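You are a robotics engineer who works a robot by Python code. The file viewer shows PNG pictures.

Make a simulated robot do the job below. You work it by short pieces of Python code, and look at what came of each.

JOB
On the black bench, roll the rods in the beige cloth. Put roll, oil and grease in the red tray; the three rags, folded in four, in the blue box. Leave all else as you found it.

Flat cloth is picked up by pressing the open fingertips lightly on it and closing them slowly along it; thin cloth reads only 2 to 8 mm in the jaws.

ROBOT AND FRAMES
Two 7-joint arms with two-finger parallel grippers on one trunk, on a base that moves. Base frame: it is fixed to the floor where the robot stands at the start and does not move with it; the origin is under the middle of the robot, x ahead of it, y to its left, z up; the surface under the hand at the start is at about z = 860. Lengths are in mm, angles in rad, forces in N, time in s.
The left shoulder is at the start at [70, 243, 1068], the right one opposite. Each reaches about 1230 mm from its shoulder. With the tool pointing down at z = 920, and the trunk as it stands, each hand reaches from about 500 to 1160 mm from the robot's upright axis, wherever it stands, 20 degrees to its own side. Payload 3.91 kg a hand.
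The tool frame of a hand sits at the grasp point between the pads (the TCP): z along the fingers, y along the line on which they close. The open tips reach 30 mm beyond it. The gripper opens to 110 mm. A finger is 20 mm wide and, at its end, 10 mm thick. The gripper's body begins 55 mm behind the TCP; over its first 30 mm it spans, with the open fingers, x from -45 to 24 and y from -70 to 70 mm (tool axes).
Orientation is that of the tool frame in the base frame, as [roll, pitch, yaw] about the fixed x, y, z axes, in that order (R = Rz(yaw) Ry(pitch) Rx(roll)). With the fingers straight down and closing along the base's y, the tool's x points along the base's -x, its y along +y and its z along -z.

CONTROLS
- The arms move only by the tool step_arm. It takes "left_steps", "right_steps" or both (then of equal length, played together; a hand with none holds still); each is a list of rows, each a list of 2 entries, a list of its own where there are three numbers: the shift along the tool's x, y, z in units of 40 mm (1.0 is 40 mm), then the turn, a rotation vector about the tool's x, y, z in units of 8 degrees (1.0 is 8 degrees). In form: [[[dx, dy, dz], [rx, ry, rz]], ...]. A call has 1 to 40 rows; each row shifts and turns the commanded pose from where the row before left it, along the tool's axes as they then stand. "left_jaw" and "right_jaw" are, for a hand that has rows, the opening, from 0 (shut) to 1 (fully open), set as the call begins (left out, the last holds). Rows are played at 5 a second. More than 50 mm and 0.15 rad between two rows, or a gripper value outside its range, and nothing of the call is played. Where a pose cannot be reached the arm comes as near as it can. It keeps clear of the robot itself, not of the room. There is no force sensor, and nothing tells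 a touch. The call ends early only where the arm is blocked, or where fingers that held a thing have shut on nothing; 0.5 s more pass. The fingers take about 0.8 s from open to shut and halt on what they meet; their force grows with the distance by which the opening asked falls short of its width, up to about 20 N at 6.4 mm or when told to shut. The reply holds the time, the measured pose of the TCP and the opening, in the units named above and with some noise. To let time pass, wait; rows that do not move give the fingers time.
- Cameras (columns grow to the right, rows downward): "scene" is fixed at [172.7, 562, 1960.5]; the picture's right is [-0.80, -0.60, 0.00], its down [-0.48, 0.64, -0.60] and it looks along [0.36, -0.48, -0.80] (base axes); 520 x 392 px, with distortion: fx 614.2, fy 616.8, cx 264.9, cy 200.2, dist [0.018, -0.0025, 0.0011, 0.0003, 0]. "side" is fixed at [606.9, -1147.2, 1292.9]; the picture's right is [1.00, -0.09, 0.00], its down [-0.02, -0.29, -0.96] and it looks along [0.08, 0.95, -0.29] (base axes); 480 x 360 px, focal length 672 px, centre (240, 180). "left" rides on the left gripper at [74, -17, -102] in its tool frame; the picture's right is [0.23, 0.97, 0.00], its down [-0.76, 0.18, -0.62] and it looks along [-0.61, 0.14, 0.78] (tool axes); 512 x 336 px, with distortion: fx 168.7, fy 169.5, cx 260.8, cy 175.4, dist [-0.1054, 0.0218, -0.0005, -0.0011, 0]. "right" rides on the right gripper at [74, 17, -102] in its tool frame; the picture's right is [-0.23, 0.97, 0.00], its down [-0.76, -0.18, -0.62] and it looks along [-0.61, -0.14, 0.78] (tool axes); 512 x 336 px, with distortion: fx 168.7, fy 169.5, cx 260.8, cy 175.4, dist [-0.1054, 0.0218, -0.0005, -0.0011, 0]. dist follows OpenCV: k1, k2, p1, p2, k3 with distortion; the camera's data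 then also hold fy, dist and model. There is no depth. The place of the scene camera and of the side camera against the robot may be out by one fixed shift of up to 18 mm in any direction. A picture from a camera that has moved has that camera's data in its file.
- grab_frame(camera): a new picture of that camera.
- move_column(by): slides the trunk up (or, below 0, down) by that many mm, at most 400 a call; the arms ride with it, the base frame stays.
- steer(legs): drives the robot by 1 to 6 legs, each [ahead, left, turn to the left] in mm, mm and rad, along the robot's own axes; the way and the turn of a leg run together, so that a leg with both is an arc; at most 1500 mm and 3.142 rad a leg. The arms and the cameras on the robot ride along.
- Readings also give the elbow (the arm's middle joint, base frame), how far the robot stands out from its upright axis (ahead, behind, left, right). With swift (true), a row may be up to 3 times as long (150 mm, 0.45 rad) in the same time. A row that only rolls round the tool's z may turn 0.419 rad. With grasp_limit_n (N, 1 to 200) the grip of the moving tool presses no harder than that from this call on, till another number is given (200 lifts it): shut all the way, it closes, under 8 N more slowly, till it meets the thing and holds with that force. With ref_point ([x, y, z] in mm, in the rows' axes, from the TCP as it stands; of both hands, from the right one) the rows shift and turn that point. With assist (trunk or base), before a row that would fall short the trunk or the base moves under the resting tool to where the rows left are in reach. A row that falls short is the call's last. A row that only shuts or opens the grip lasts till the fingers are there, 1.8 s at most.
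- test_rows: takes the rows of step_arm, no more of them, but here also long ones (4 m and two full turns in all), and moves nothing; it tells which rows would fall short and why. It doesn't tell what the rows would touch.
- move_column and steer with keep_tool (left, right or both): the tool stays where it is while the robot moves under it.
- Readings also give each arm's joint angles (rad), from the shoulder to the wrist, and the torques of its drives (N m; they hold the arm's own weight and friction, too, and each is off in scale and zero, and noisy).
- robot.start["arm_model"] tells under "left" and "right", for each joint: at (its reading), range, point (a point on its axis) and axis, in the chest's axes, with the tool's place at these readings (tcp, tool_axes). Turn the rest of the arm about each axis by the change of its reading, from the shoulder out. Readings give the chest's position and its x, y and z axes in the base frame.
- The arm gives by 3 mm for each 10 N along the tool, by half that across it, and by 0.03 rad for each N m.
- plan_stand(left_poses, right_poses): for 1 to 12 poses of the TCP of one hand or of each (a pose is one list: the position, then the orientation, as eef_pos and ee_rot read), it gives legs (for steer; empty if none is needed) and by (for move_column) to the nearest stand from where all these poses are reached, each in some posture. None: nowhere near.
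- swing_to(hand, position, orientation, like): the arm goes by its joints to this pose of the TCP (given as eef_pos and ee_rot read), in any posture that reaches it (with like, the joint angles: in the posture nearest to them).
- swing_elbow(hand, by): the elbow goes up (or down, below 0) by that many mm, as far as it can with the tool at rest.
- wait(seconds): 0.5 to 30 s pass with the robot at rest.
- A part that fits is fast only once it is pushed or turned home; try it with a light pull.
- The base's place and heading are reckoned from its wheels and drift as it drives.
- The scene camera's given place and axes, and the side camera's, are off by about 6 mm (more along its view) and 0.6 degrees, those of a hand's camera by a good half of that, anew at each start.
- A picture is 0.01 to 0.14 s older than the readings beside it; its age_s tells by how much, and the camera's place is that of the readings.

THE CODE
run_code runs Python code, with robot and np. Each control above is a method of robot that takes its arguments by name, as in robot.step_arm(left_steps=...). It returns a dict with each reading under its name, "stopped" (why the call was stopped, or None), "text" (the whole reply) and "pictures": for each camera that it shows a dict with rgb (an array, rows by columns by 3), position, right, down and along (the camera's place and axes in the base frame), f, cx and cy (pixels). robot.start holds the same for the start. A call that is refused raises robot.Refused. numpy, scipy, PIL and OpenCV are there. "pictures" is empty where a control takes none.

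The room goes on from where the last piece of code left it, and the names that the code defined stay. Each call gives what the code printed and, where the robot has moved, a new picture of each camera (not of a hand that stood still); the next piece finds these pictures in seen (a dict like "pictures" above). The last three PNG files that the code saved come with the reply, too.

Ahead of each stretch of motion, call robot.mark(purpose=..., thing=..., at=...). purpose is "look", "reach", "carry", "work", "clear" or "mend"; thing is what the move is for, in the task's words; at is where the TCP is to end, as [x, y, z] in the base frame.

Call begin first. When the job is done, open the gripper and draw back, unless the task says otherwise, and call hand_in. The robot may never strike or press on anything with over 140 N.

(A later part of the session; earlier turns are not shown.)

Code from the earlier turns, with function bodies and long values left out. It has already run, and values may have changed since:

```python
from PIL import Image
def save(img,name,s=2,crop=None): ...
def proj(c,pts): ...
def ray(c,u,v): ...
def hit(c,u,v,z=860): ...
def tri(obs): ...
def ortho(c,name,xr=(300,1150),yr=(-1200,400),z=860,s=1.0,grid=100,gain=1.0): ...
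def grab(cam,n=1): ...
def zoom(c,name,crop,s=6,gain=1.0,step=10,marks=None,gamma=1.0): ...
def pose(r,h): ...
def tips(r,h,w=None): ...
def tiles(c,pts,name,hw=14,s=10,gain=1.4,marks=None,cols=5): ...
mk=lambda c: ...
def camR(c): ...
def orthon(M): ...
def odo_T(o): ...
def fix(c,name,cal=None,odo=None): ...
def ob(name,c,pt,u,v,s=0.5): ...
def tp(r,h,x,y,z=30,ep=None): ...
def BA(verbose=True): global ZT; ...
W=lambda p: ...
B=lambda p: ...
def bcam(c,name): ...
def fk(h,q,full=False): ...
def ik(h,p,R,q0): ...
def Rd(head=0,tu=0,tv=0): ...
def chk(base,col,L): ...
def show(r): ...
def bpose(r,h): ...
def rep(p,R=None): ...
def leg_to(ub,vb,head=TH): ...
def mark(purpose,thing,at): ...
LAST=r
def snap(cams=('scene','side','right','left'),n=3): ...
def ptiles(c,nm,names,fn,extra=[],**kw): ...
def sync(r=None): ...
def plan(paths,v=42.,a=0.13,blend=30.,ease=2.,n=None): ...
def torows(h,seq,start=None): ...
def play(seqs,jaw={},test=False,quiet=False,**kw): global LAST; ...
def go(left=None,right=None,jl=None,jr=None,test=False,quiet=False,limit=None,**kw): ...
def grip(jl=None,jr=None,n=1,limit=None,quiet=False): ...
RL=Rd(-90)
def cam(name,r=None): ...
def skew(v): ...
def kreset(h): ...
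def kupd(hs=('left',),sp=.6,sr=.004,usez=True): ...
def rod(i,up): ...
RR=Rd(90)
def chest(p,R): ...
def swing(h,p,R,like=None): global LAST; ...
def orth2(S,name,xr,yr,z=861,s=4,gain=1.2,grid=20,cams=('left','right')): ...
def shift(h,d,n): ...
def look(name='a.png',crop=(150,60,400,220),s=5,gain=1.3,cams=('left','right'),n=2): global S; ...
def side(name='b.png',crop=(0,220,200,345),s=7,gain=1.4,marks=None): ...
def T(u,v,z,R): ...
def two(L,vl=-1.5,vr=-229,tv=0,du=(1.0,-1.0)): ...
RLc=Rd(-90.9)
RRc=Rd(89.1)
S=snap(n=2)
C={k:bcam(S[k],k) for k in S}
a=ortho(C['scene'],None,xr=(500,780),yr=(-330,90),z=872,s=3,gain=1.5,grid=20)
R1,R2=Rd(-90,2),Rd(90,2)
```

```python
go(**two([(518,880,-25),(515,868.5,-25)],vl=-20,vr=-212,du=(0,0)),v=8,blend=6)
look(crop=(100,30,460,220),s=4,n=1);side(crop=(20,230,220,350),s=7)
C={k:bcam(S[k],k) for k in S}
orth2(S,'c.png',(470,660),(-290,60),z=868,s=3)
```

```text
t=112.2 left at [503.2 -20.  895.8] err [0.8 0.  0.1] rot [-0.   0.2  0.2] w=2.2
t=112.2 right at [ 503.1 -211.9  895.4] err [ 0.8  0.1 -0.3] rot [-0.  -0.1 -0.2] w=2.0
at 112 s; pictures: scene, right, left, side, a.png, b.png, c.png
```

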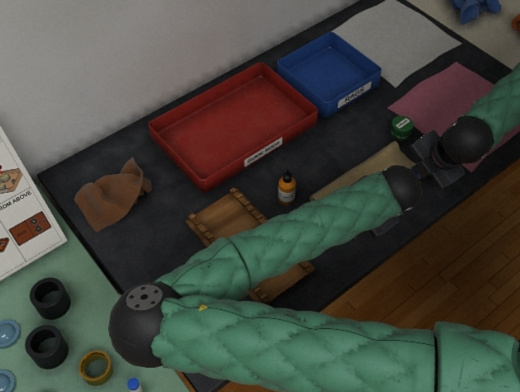

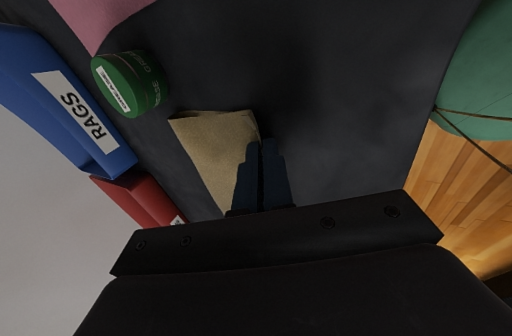

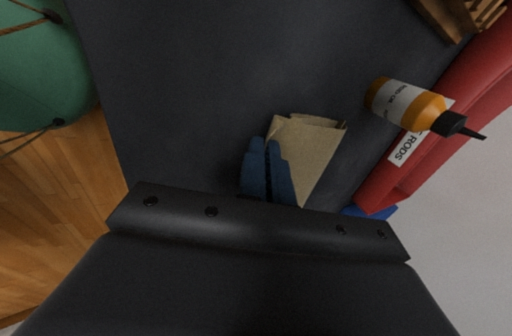

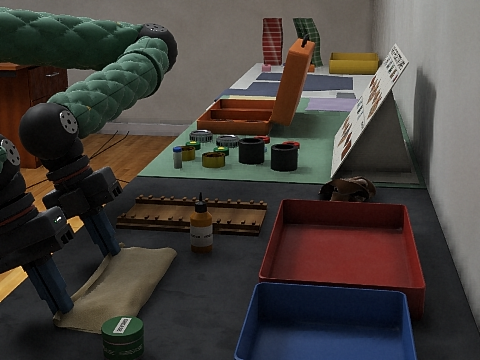

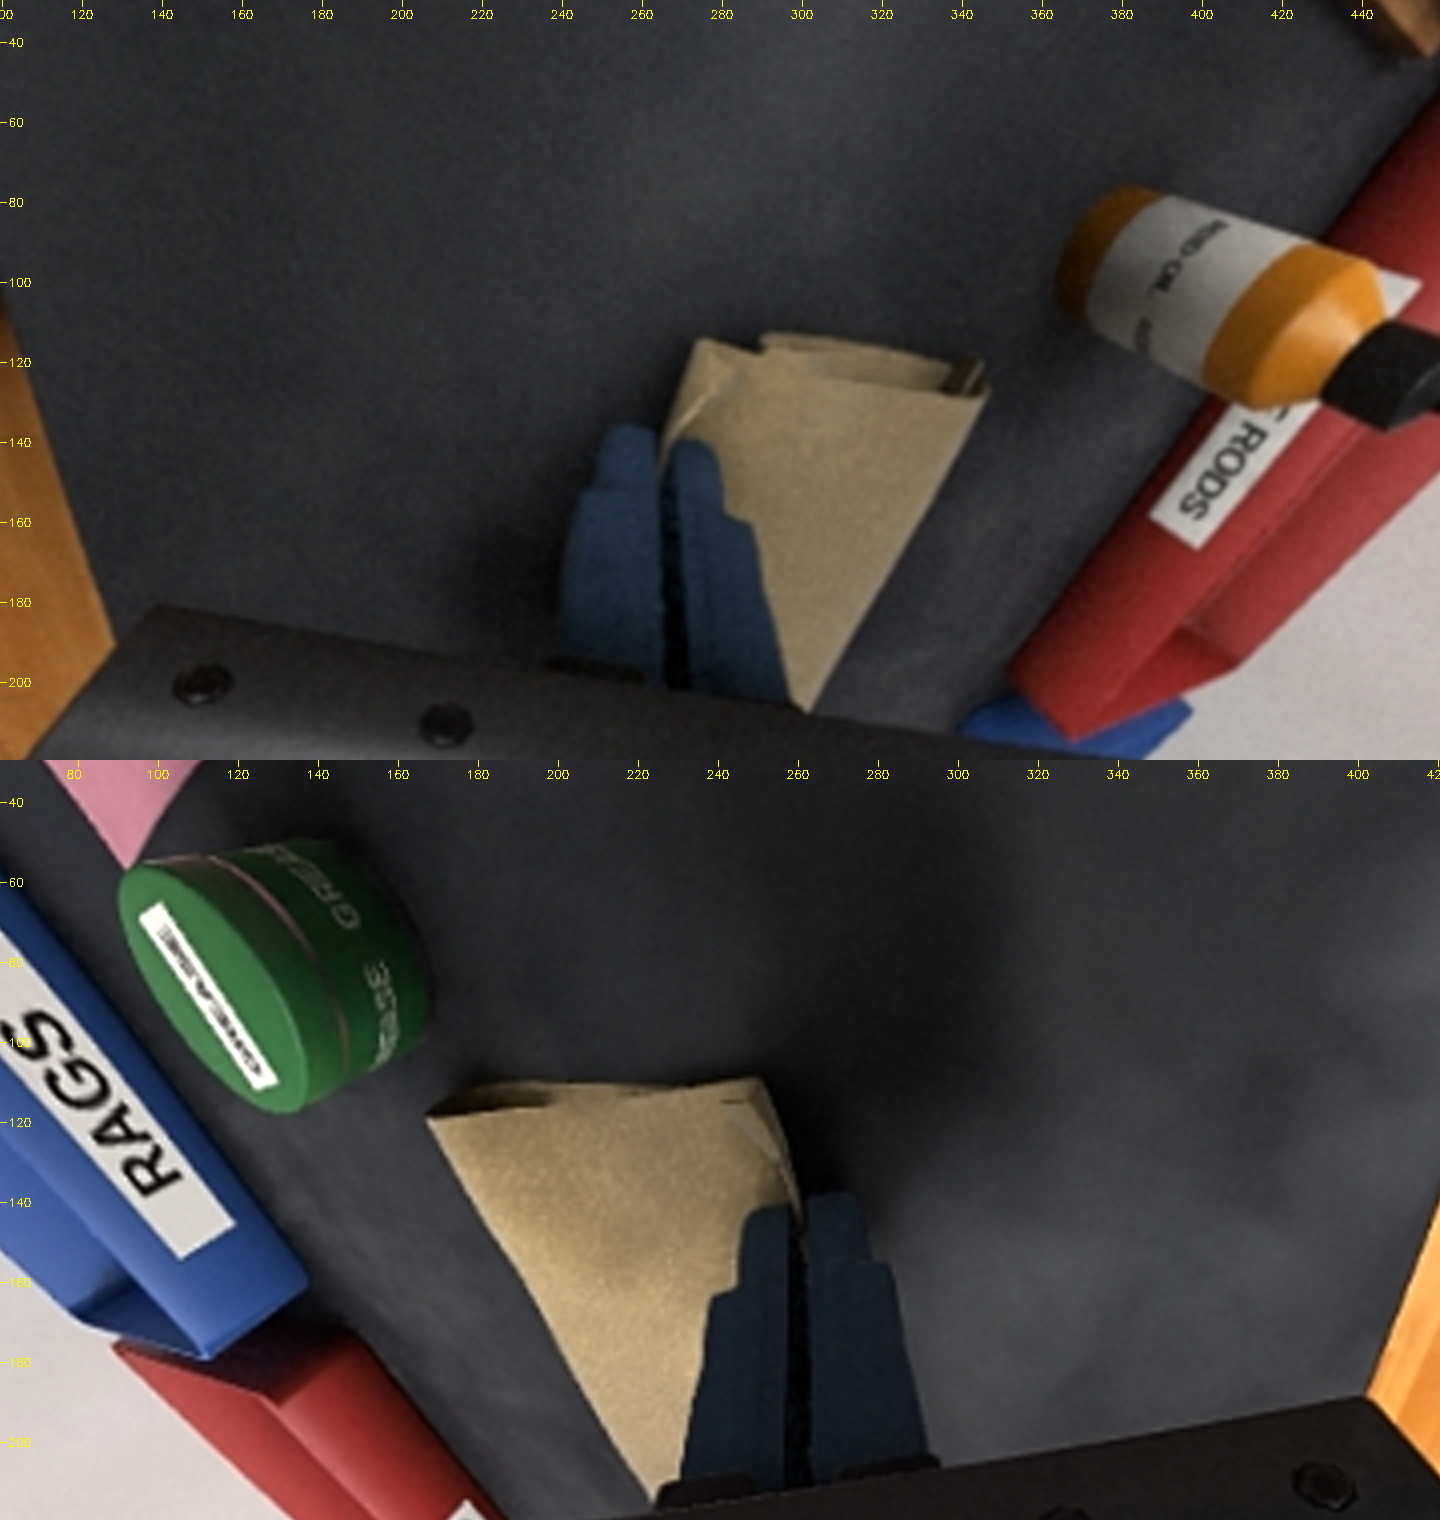

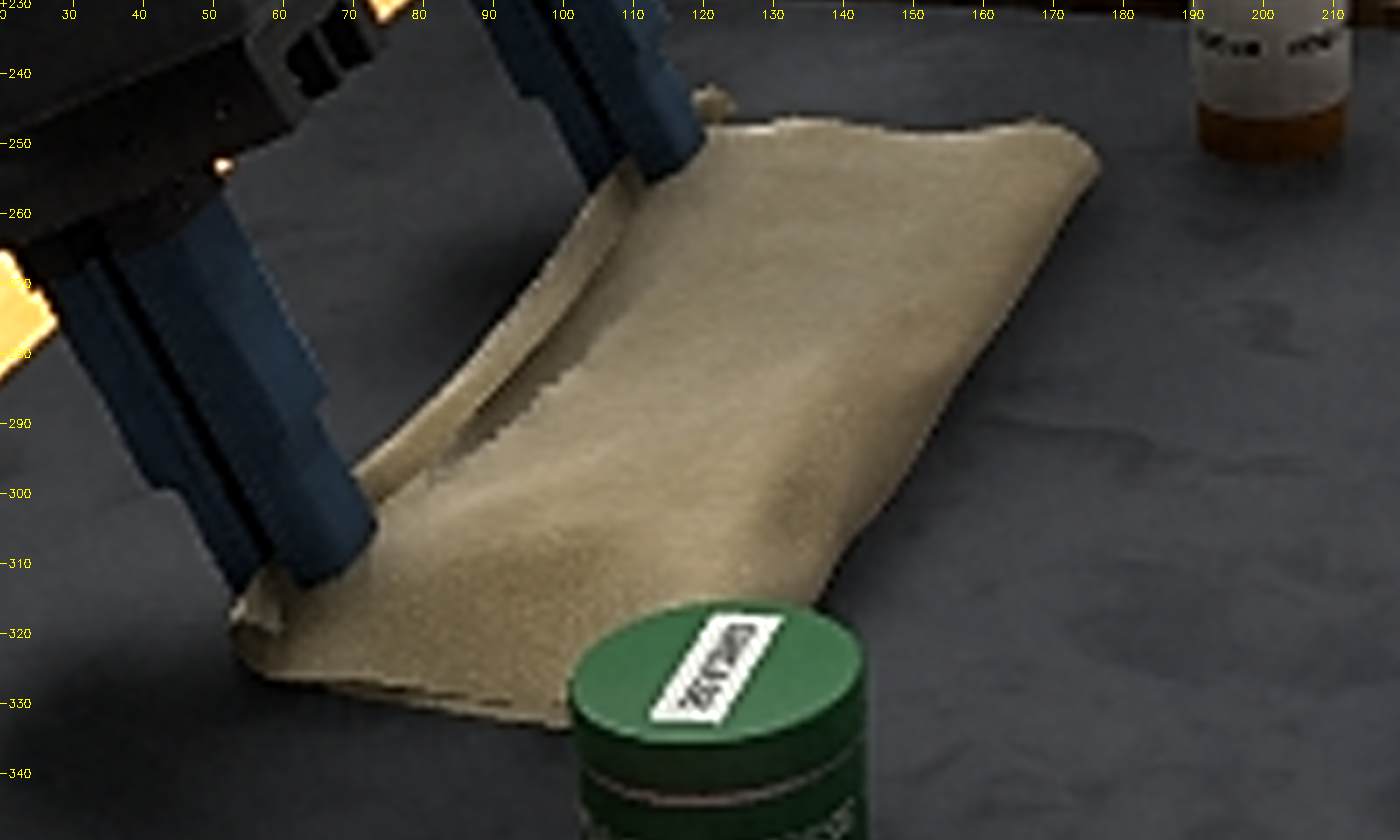

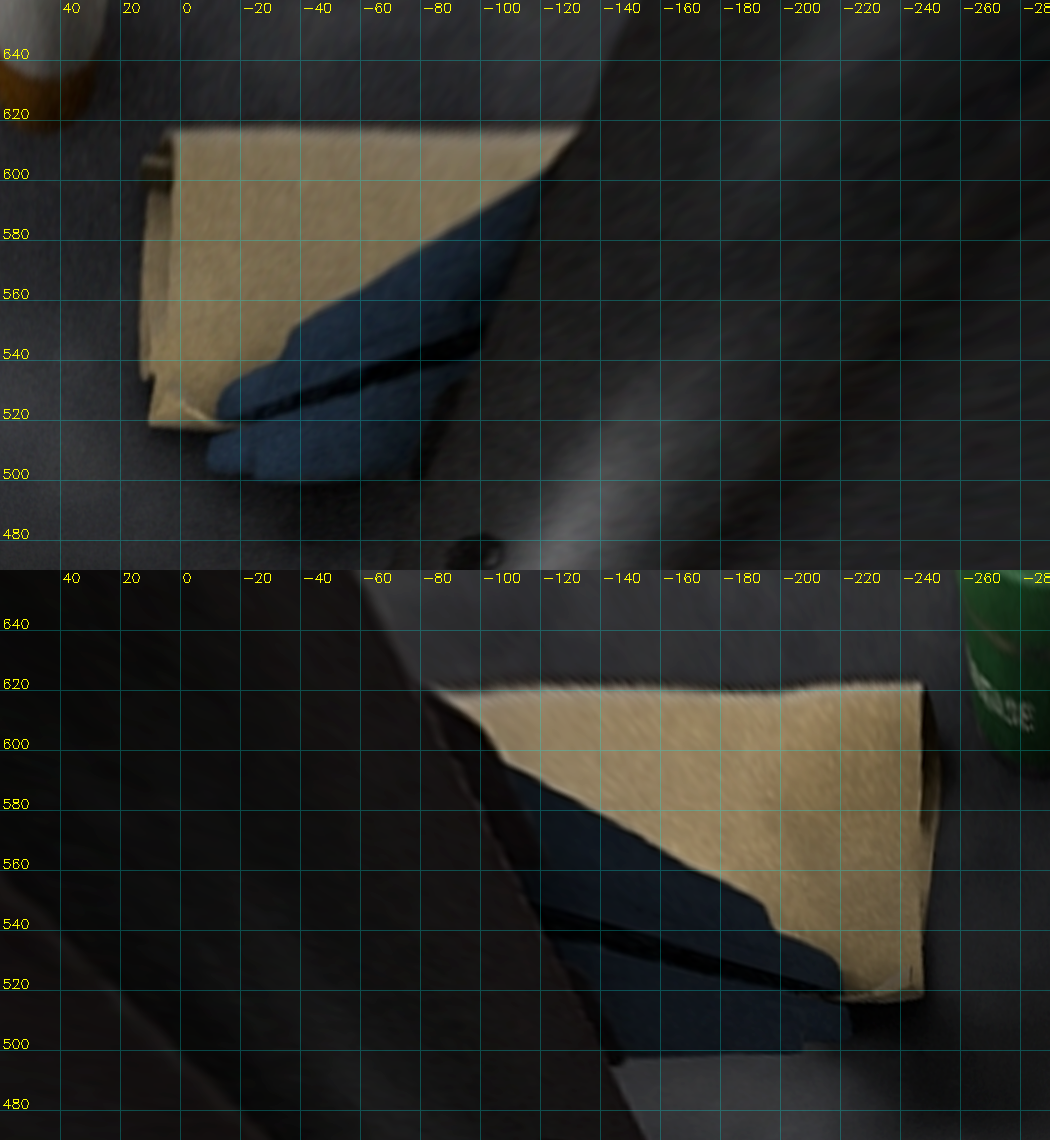

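```python
mark('clear','beige cloth',[490,-20,895])
go(**two([(512,868,-12),(500,864.5,-5),(478,864.5,0)],vl=-20,vr=-212,du=(0,0)),jl=18,jr=18,v=9,a=0.09,blend=6)
mark('reach','roll',[574,-44,892])
go(left=[T(478,-24,892,RL),T(574,-44,895,RLc)],right=[T(478,-208,892,RR),T(574,-188,895,RRc)],jl=94,jr=94,v=[20,35],blend=18);kupd(('left','right'))
look(crop=(100,30,460,220),s=4,n=1);side(crop=(20,230,220,350),s=7)
orth2(S,'c.png',(470,660),(-290,60),z=868,s=3)
```

```text
t=114.1 left at [479.  -20.5 894.3] err [ 1.  -0.5 -0.2] rot [0.2 0.  0.2] w=18.2
t=114.1 right at [ 478.5 -211.1  894.1] err [ 0.5  0.9 -0.4] rot [-0.1 -0.1 -0.2] w=18.0
t=115.8 left at [575.  -43.8 925.8] err [1.  0.2 0.8] rot [-0.  -0.   0.1] w=94.0
t=115.8 right at [ 574.3 -188.1  925. ] err [ 0.3 -0.1 -0. ] rot [-0.1  0.1  0.2] w=94.2
at 116 s; pictures: scene, right, left, side, a.png, b.png, c.png
```

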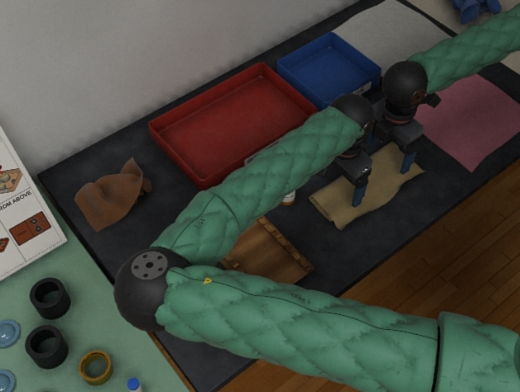

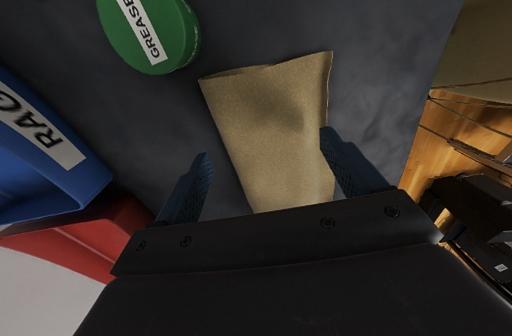

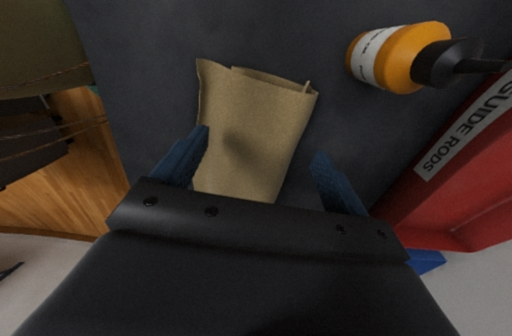

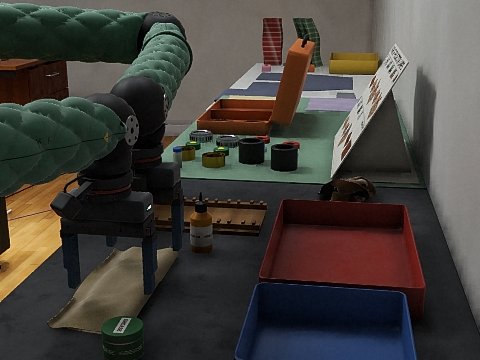

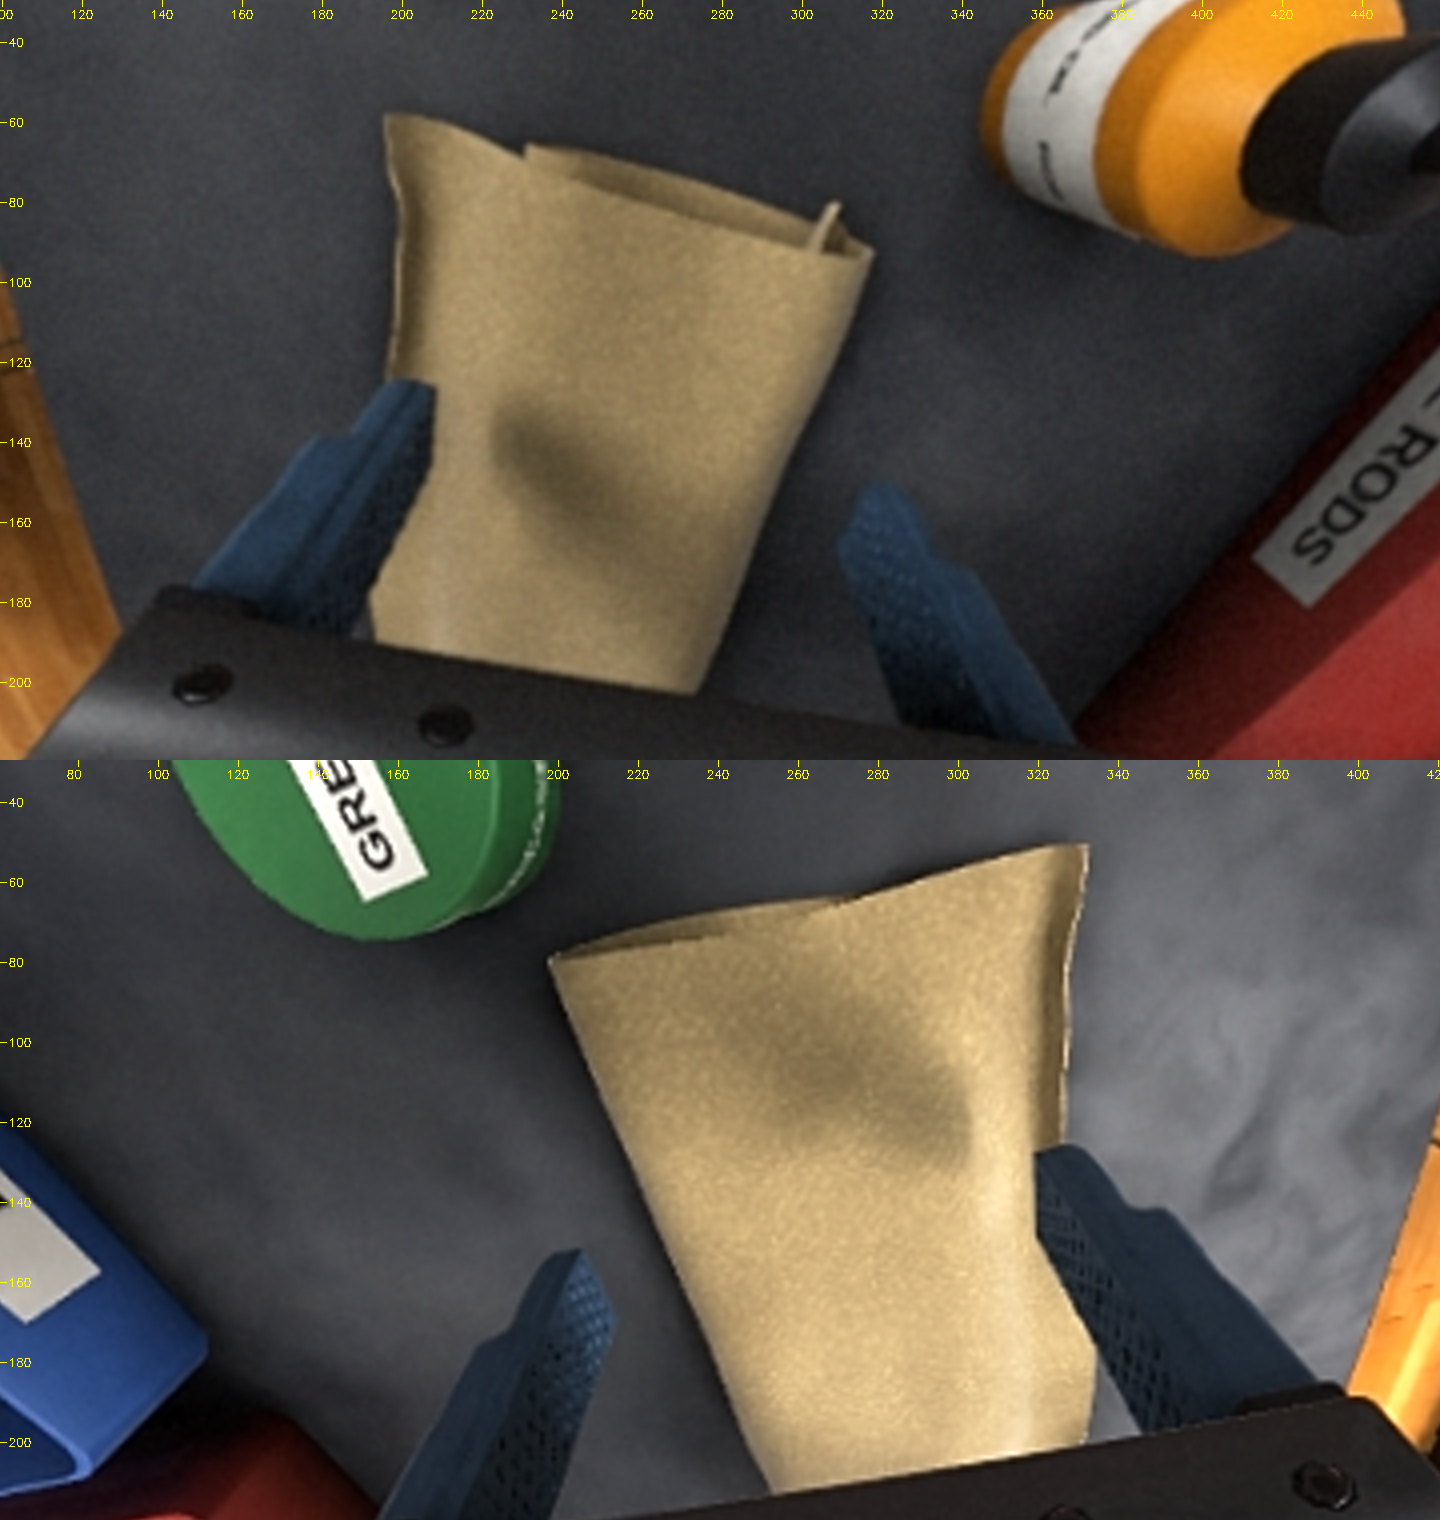

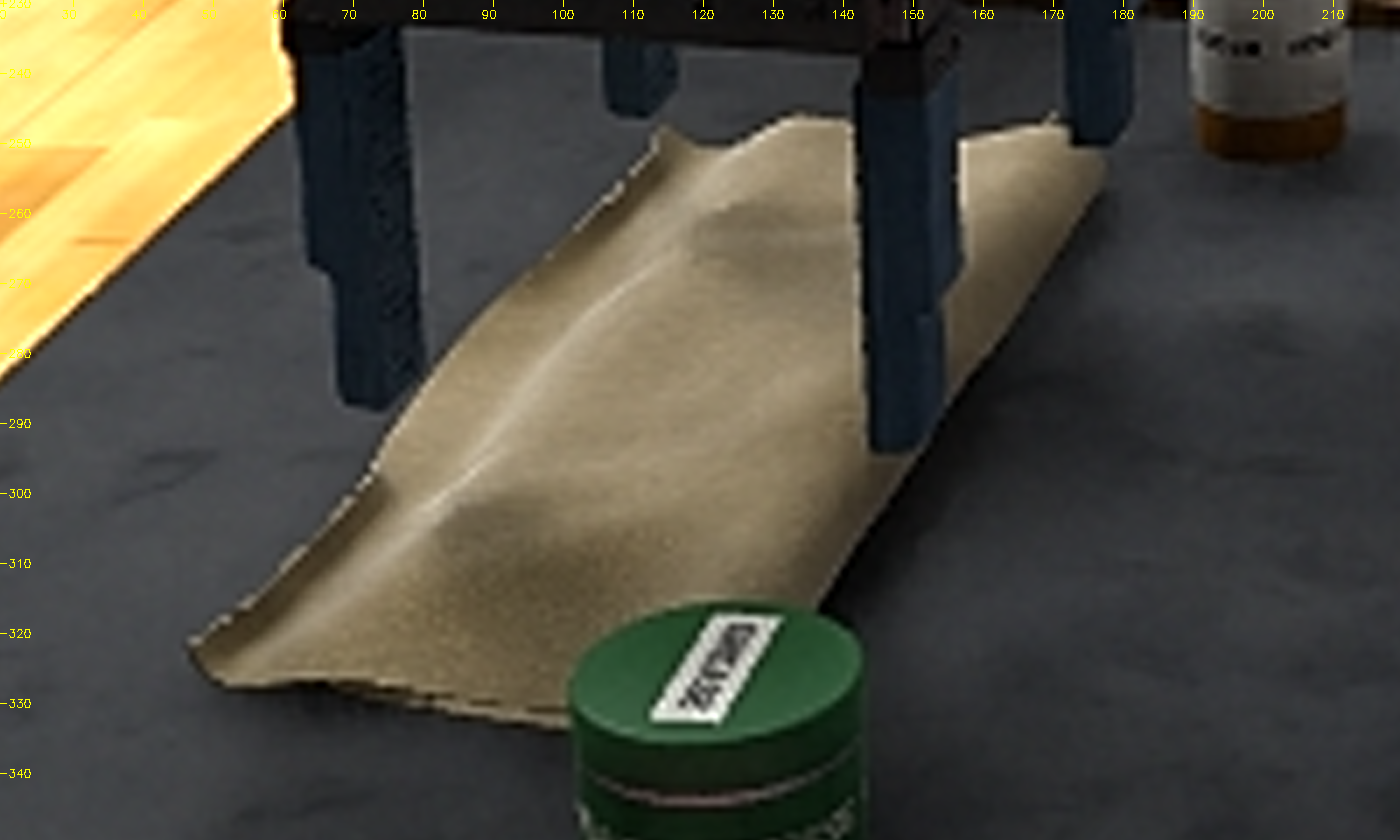

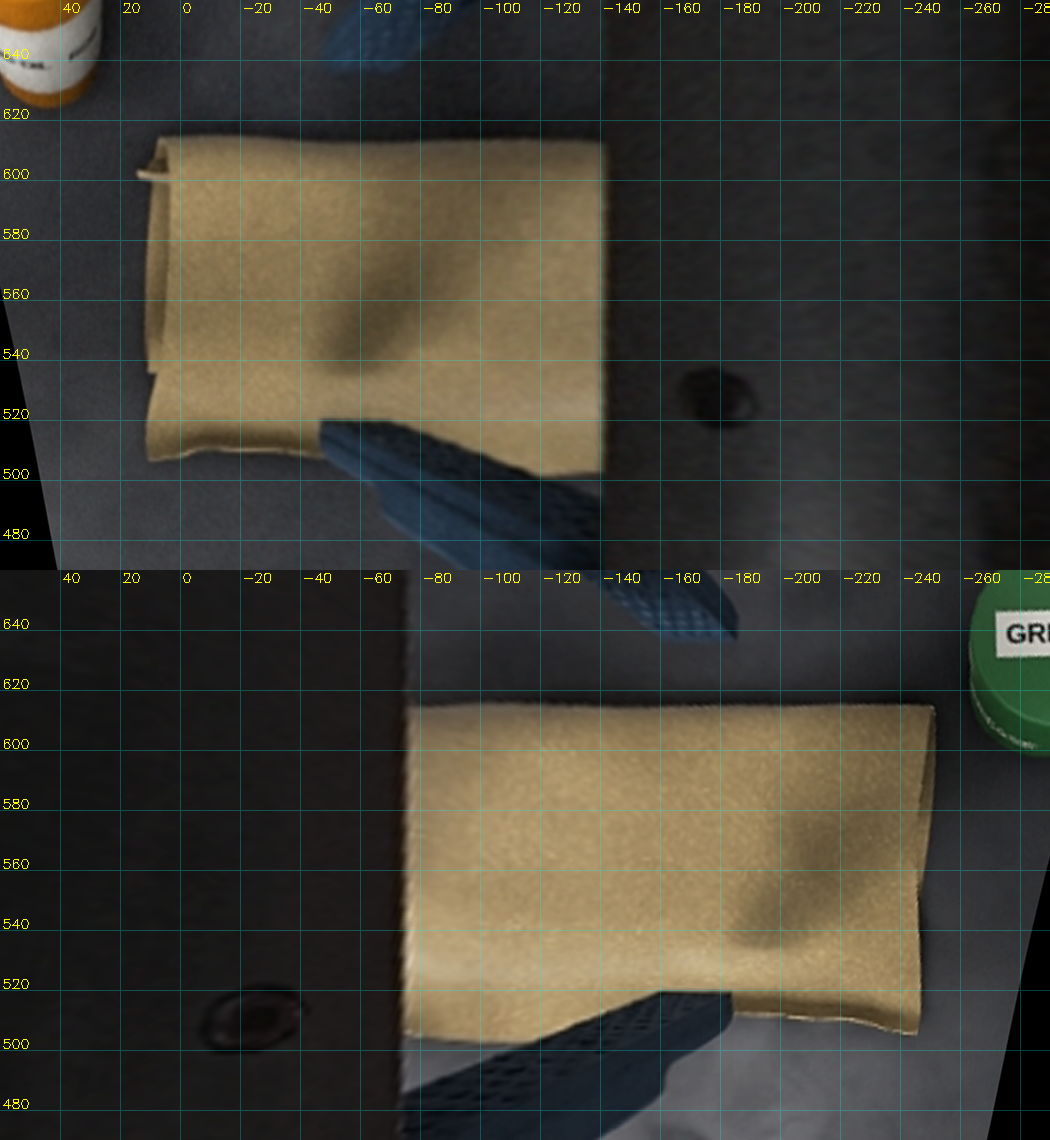

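```python
RLc=Rd(-90);RRc=Rd(90)
go(left=[T(573,-46,862.3,RLc)],right=[T(573.5,-186,862.3,RRc)],v=14)
mark('carry','roll',[573,-46,915])
grip(jl=0,jr=0)
look('c.png',crop=(100,30,460,220),s=3,n=1)
go(left=[T(573,-46,880,RLc)],right=[T(573.5,-186,880,RRc)],v=3)
look(crop=(100,30,460,220),s=4,n=1);side(crop=(20,230,220,350),s=7)
```

```text
t=117.1 left at [573.5 -46.1 892.3] err [ 0.5 -0.1 -0. ] rot [ 0.   0.1 -0.3] w=94.0
t=117.1 right at [ 574.7 -185.8  892.3] err [ 1.2  0.2 -0. ] rot [-0.1  0.2 -0.2] w=94.2
t=118.6 left at [573.8 -46.  892.9] err [ 0.8 -0.   0.6] rot [0.2 0.1 0.1] w=72.2
t=118.6 right at [ 573.9 -186.   892.6] err [0.4 0.  0.3] rot [-0.1 -0.  -0.1] w=72.2
t=121.8 left at [574.  -46.  913.5] err [1.  0.  3.5] rot [-0.2 -0.2 -0. ] w=9.5
t=121.8 right at [ 575.3 -185.9  914.3] err [1.8 0.1 4.3] rot [ 0.1 -0.4  0. ] w=10.5
at 124 s; pictures: scene, right, left, side, c.png, a.png, b.png
```

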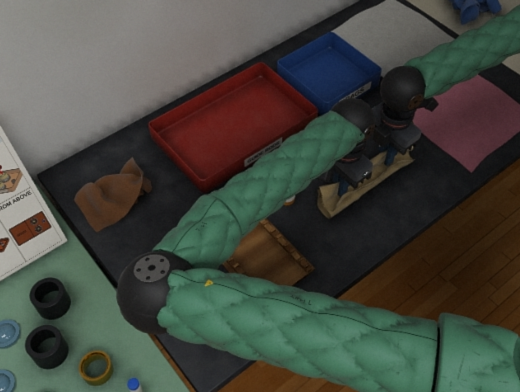

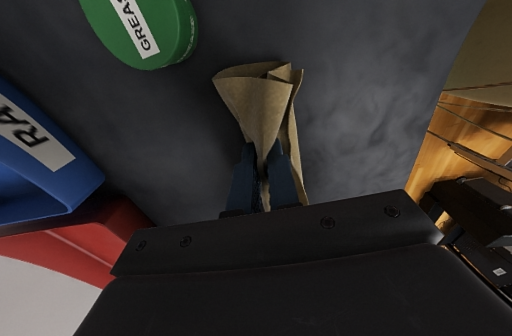

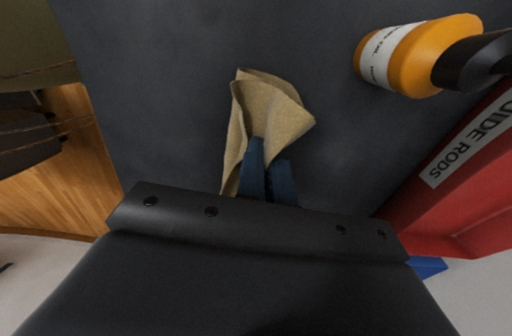

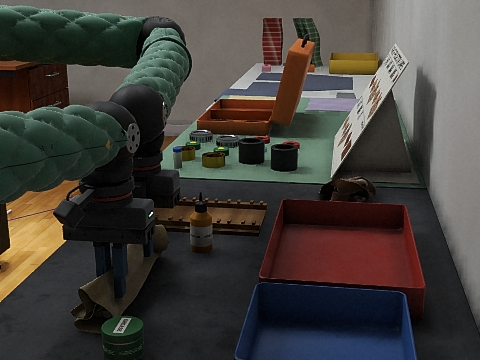

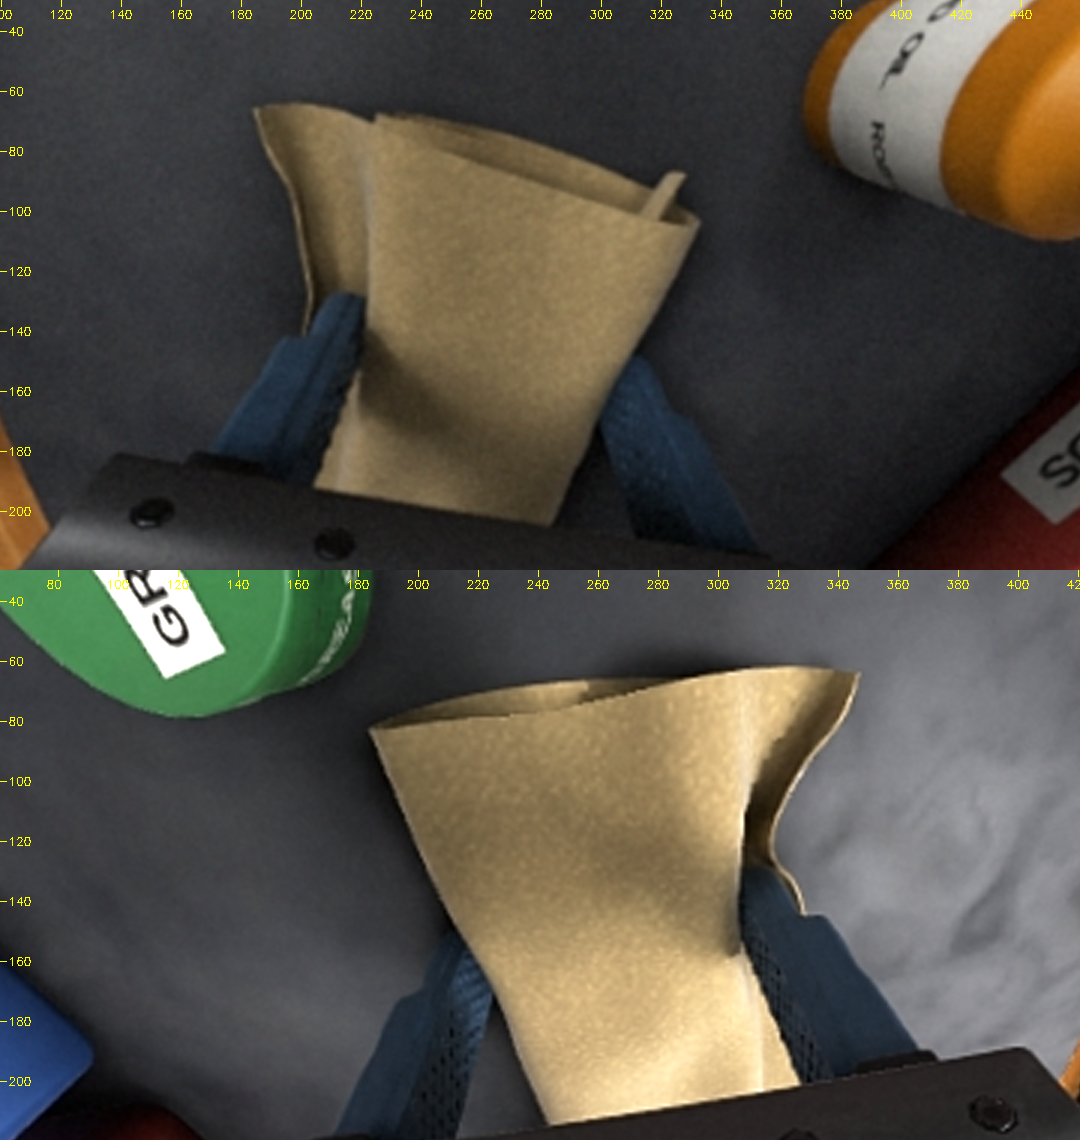

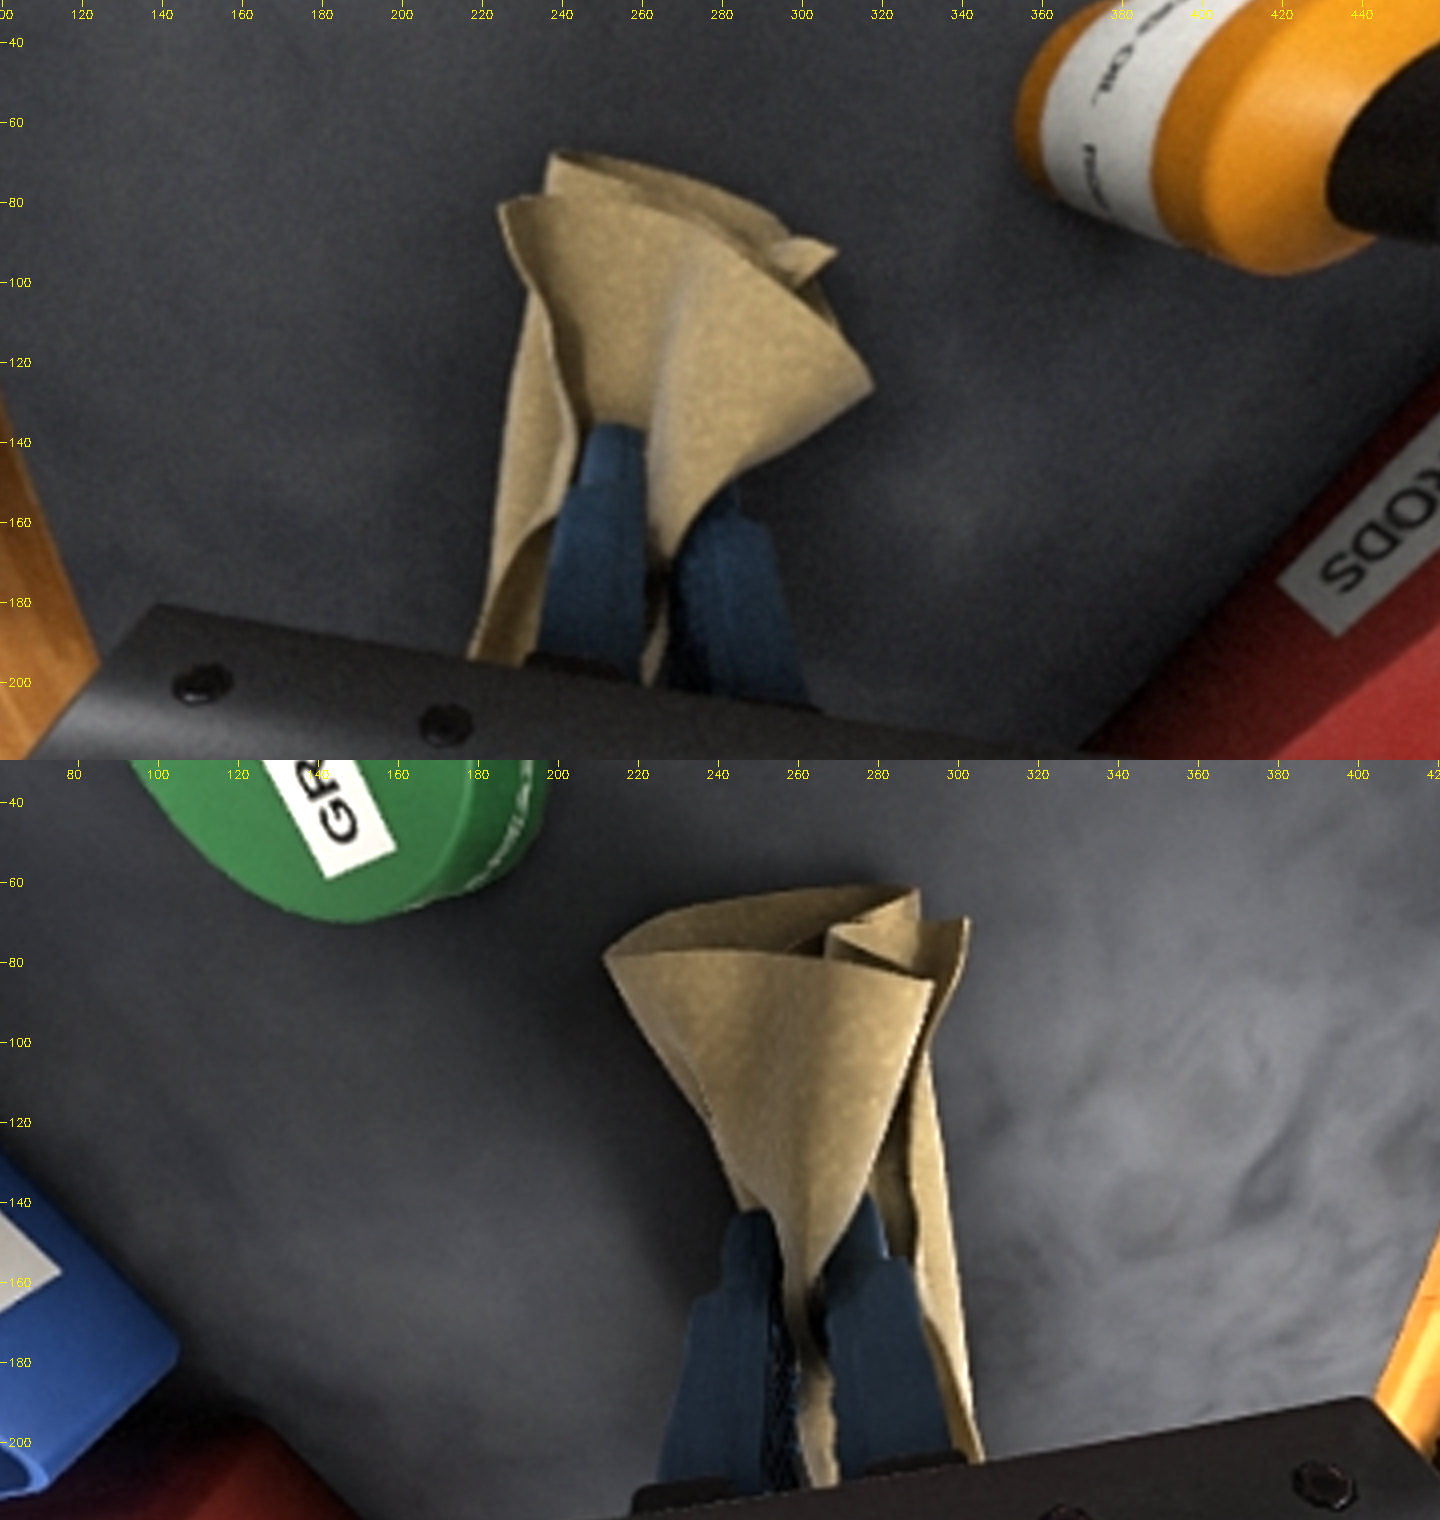

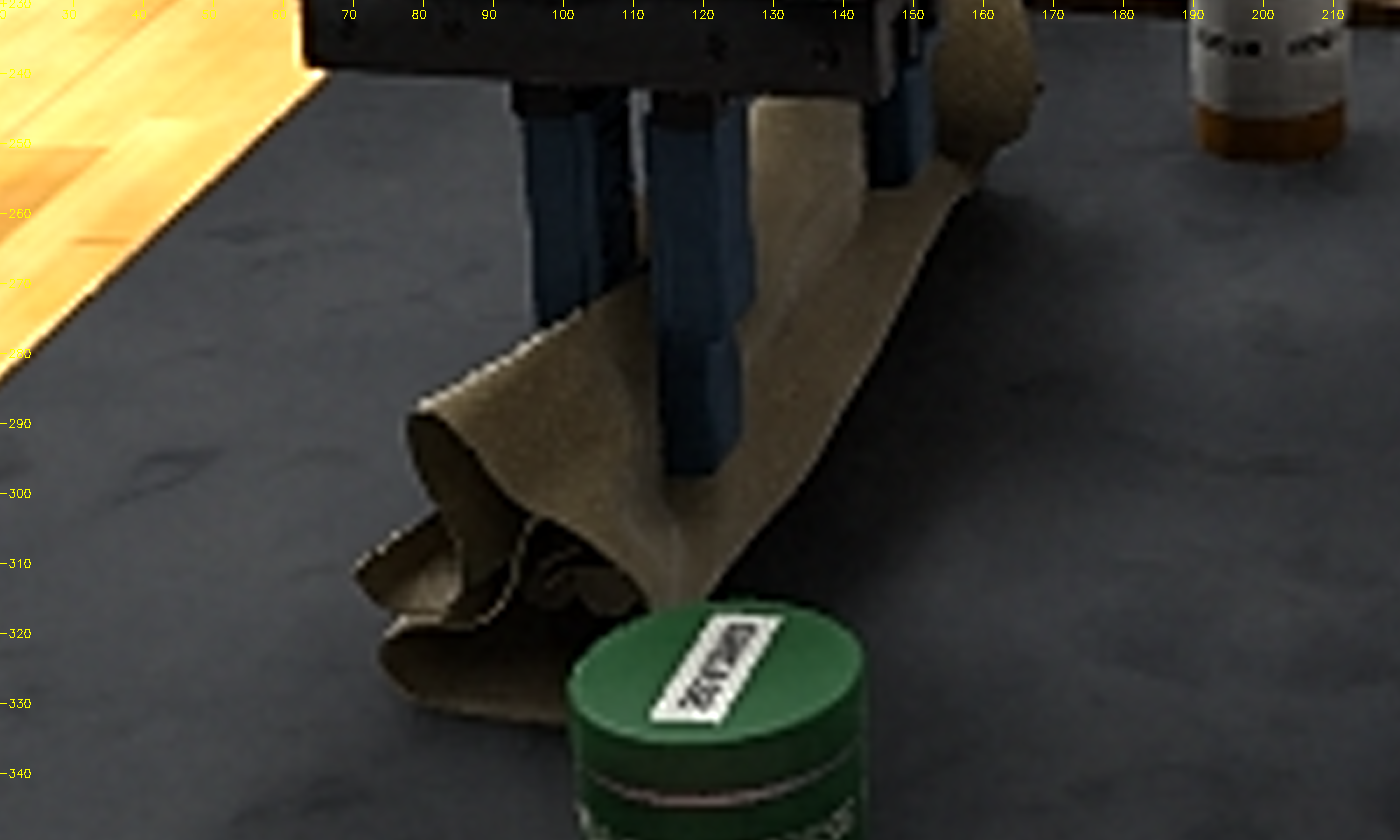

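```python
r=robot.grab_frame(camera='side');print({k:v for k,v in r.items() if k not in('pictures',)})
c=snap(('side',),6)['side'];zoom(c,'b.png',(60,270,140,340),16,2.5,gamma=0.7,step=10)
c=snap(('scene',),4)['scene'];zoom(c,'a.png',(300,130,430,235),10,1.8)
```

```text
{'stopped': None, 'text': 'taken', 'taken': ''}
at 129 s; pictures: b.png, a.png
```

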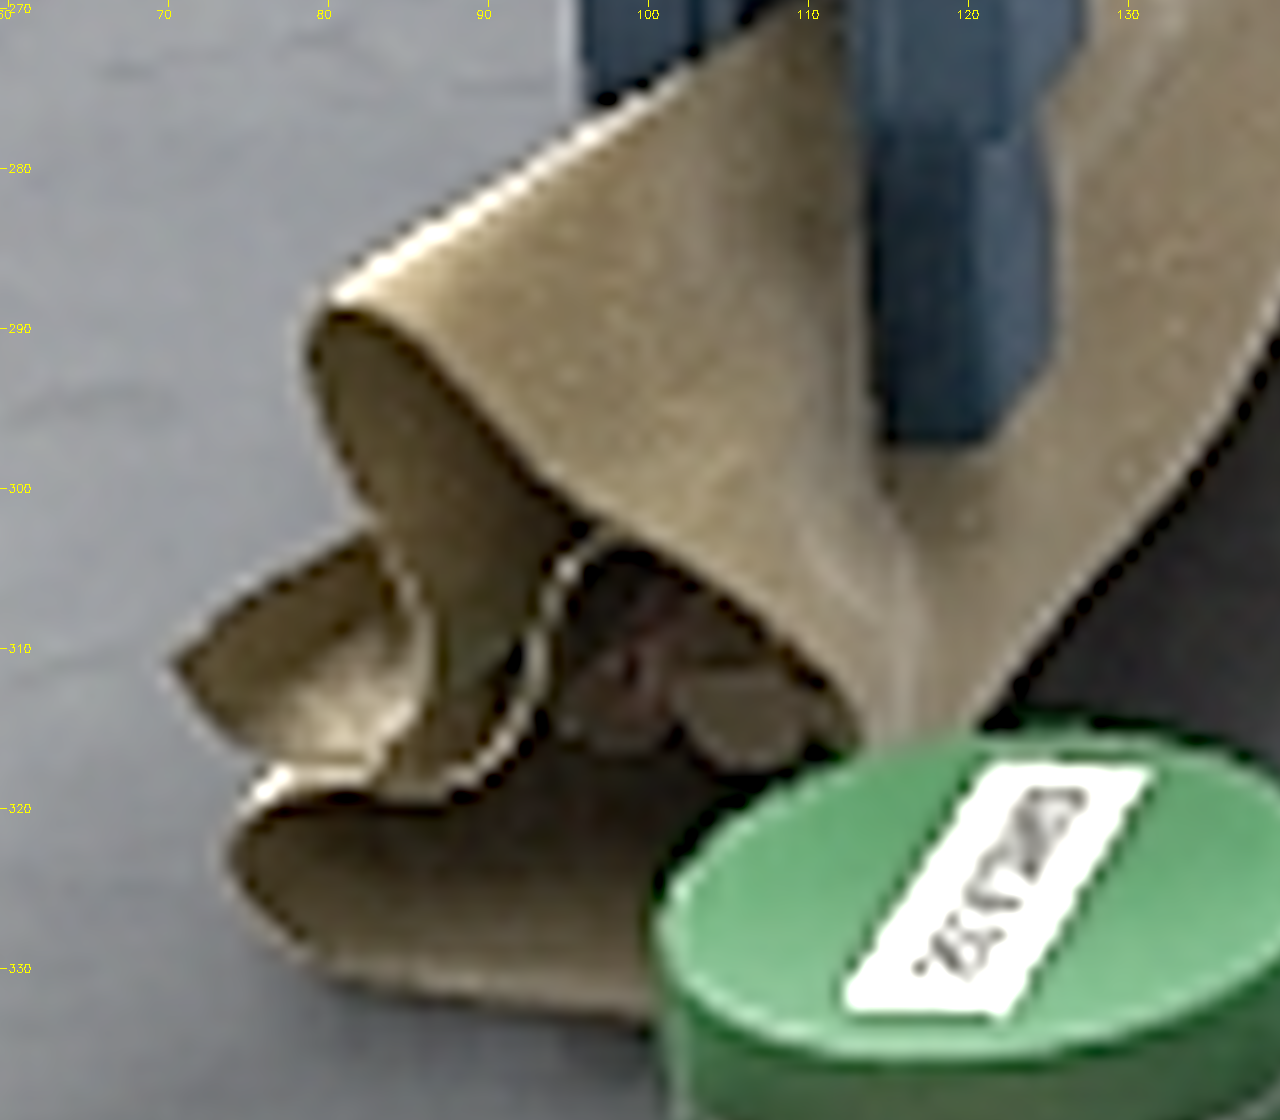

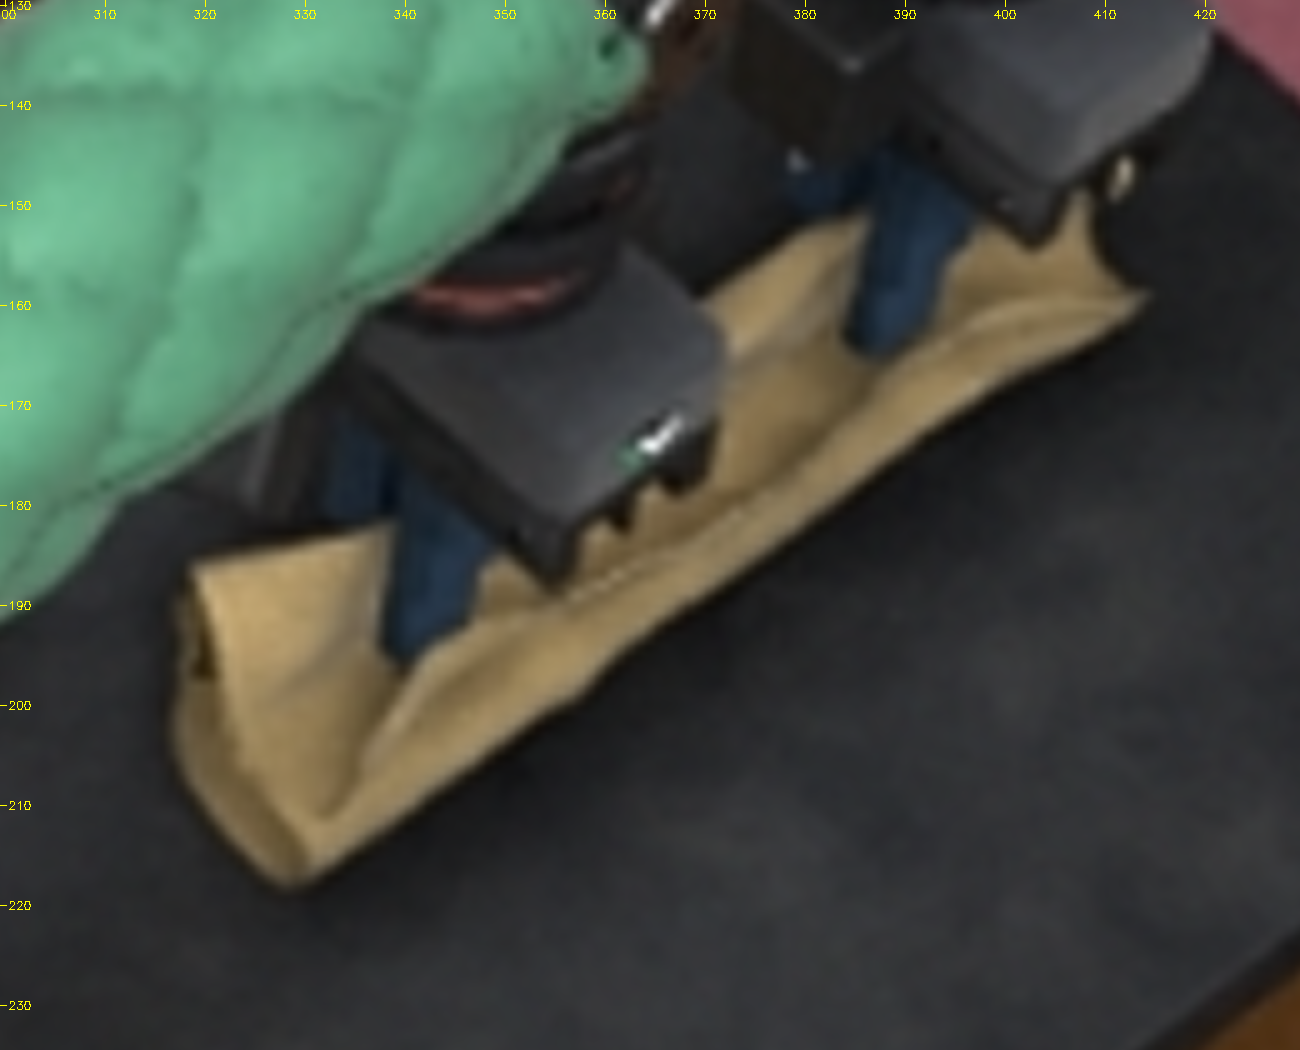

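```python
print(LAST['left_joint torques'],LAST['right_joint torques'])
go(left=[T(573,-46,890,RLc)],right=[T(573.5,-186,890,RRc)],v=3)
print(LAST['left_joint torques'],LAST['right_joint torques'])
look(crop=(100,30,460,220),s=4,n=1)
c=snap(('side',),2)['side'];zoom(c,'b.png',(60,260,160,340),13,2.2,gamma=0.75,step=10)
```

```text
[35.06, 2.67, 11.8, 1.7, 0.48, -0.36, 0.04] [37.35, -2.09, 14.44, 1.87, 0.28, -0.1, -0.05]
t=133.1 left at [573.5 -46.2 920.1] err [ 0.5 -0.2  0.1] rot [ 0.1 -0.   0.1] w=3.2
t=133.1 right at [ 574.6 -185.8  920.2] err [1.1 0.2 0.2] rot [-0.3 -0.   0.1] w=7.5
[42.26, 3.49, 16.87, 1.74, -0.13, -0.22, 0.07] [46.36, -1.46, 21.71, 1.87, -0.06, 0.21, 0.09]
at 134 s; pictures: scene, right, left, side, a.png, b.png
```

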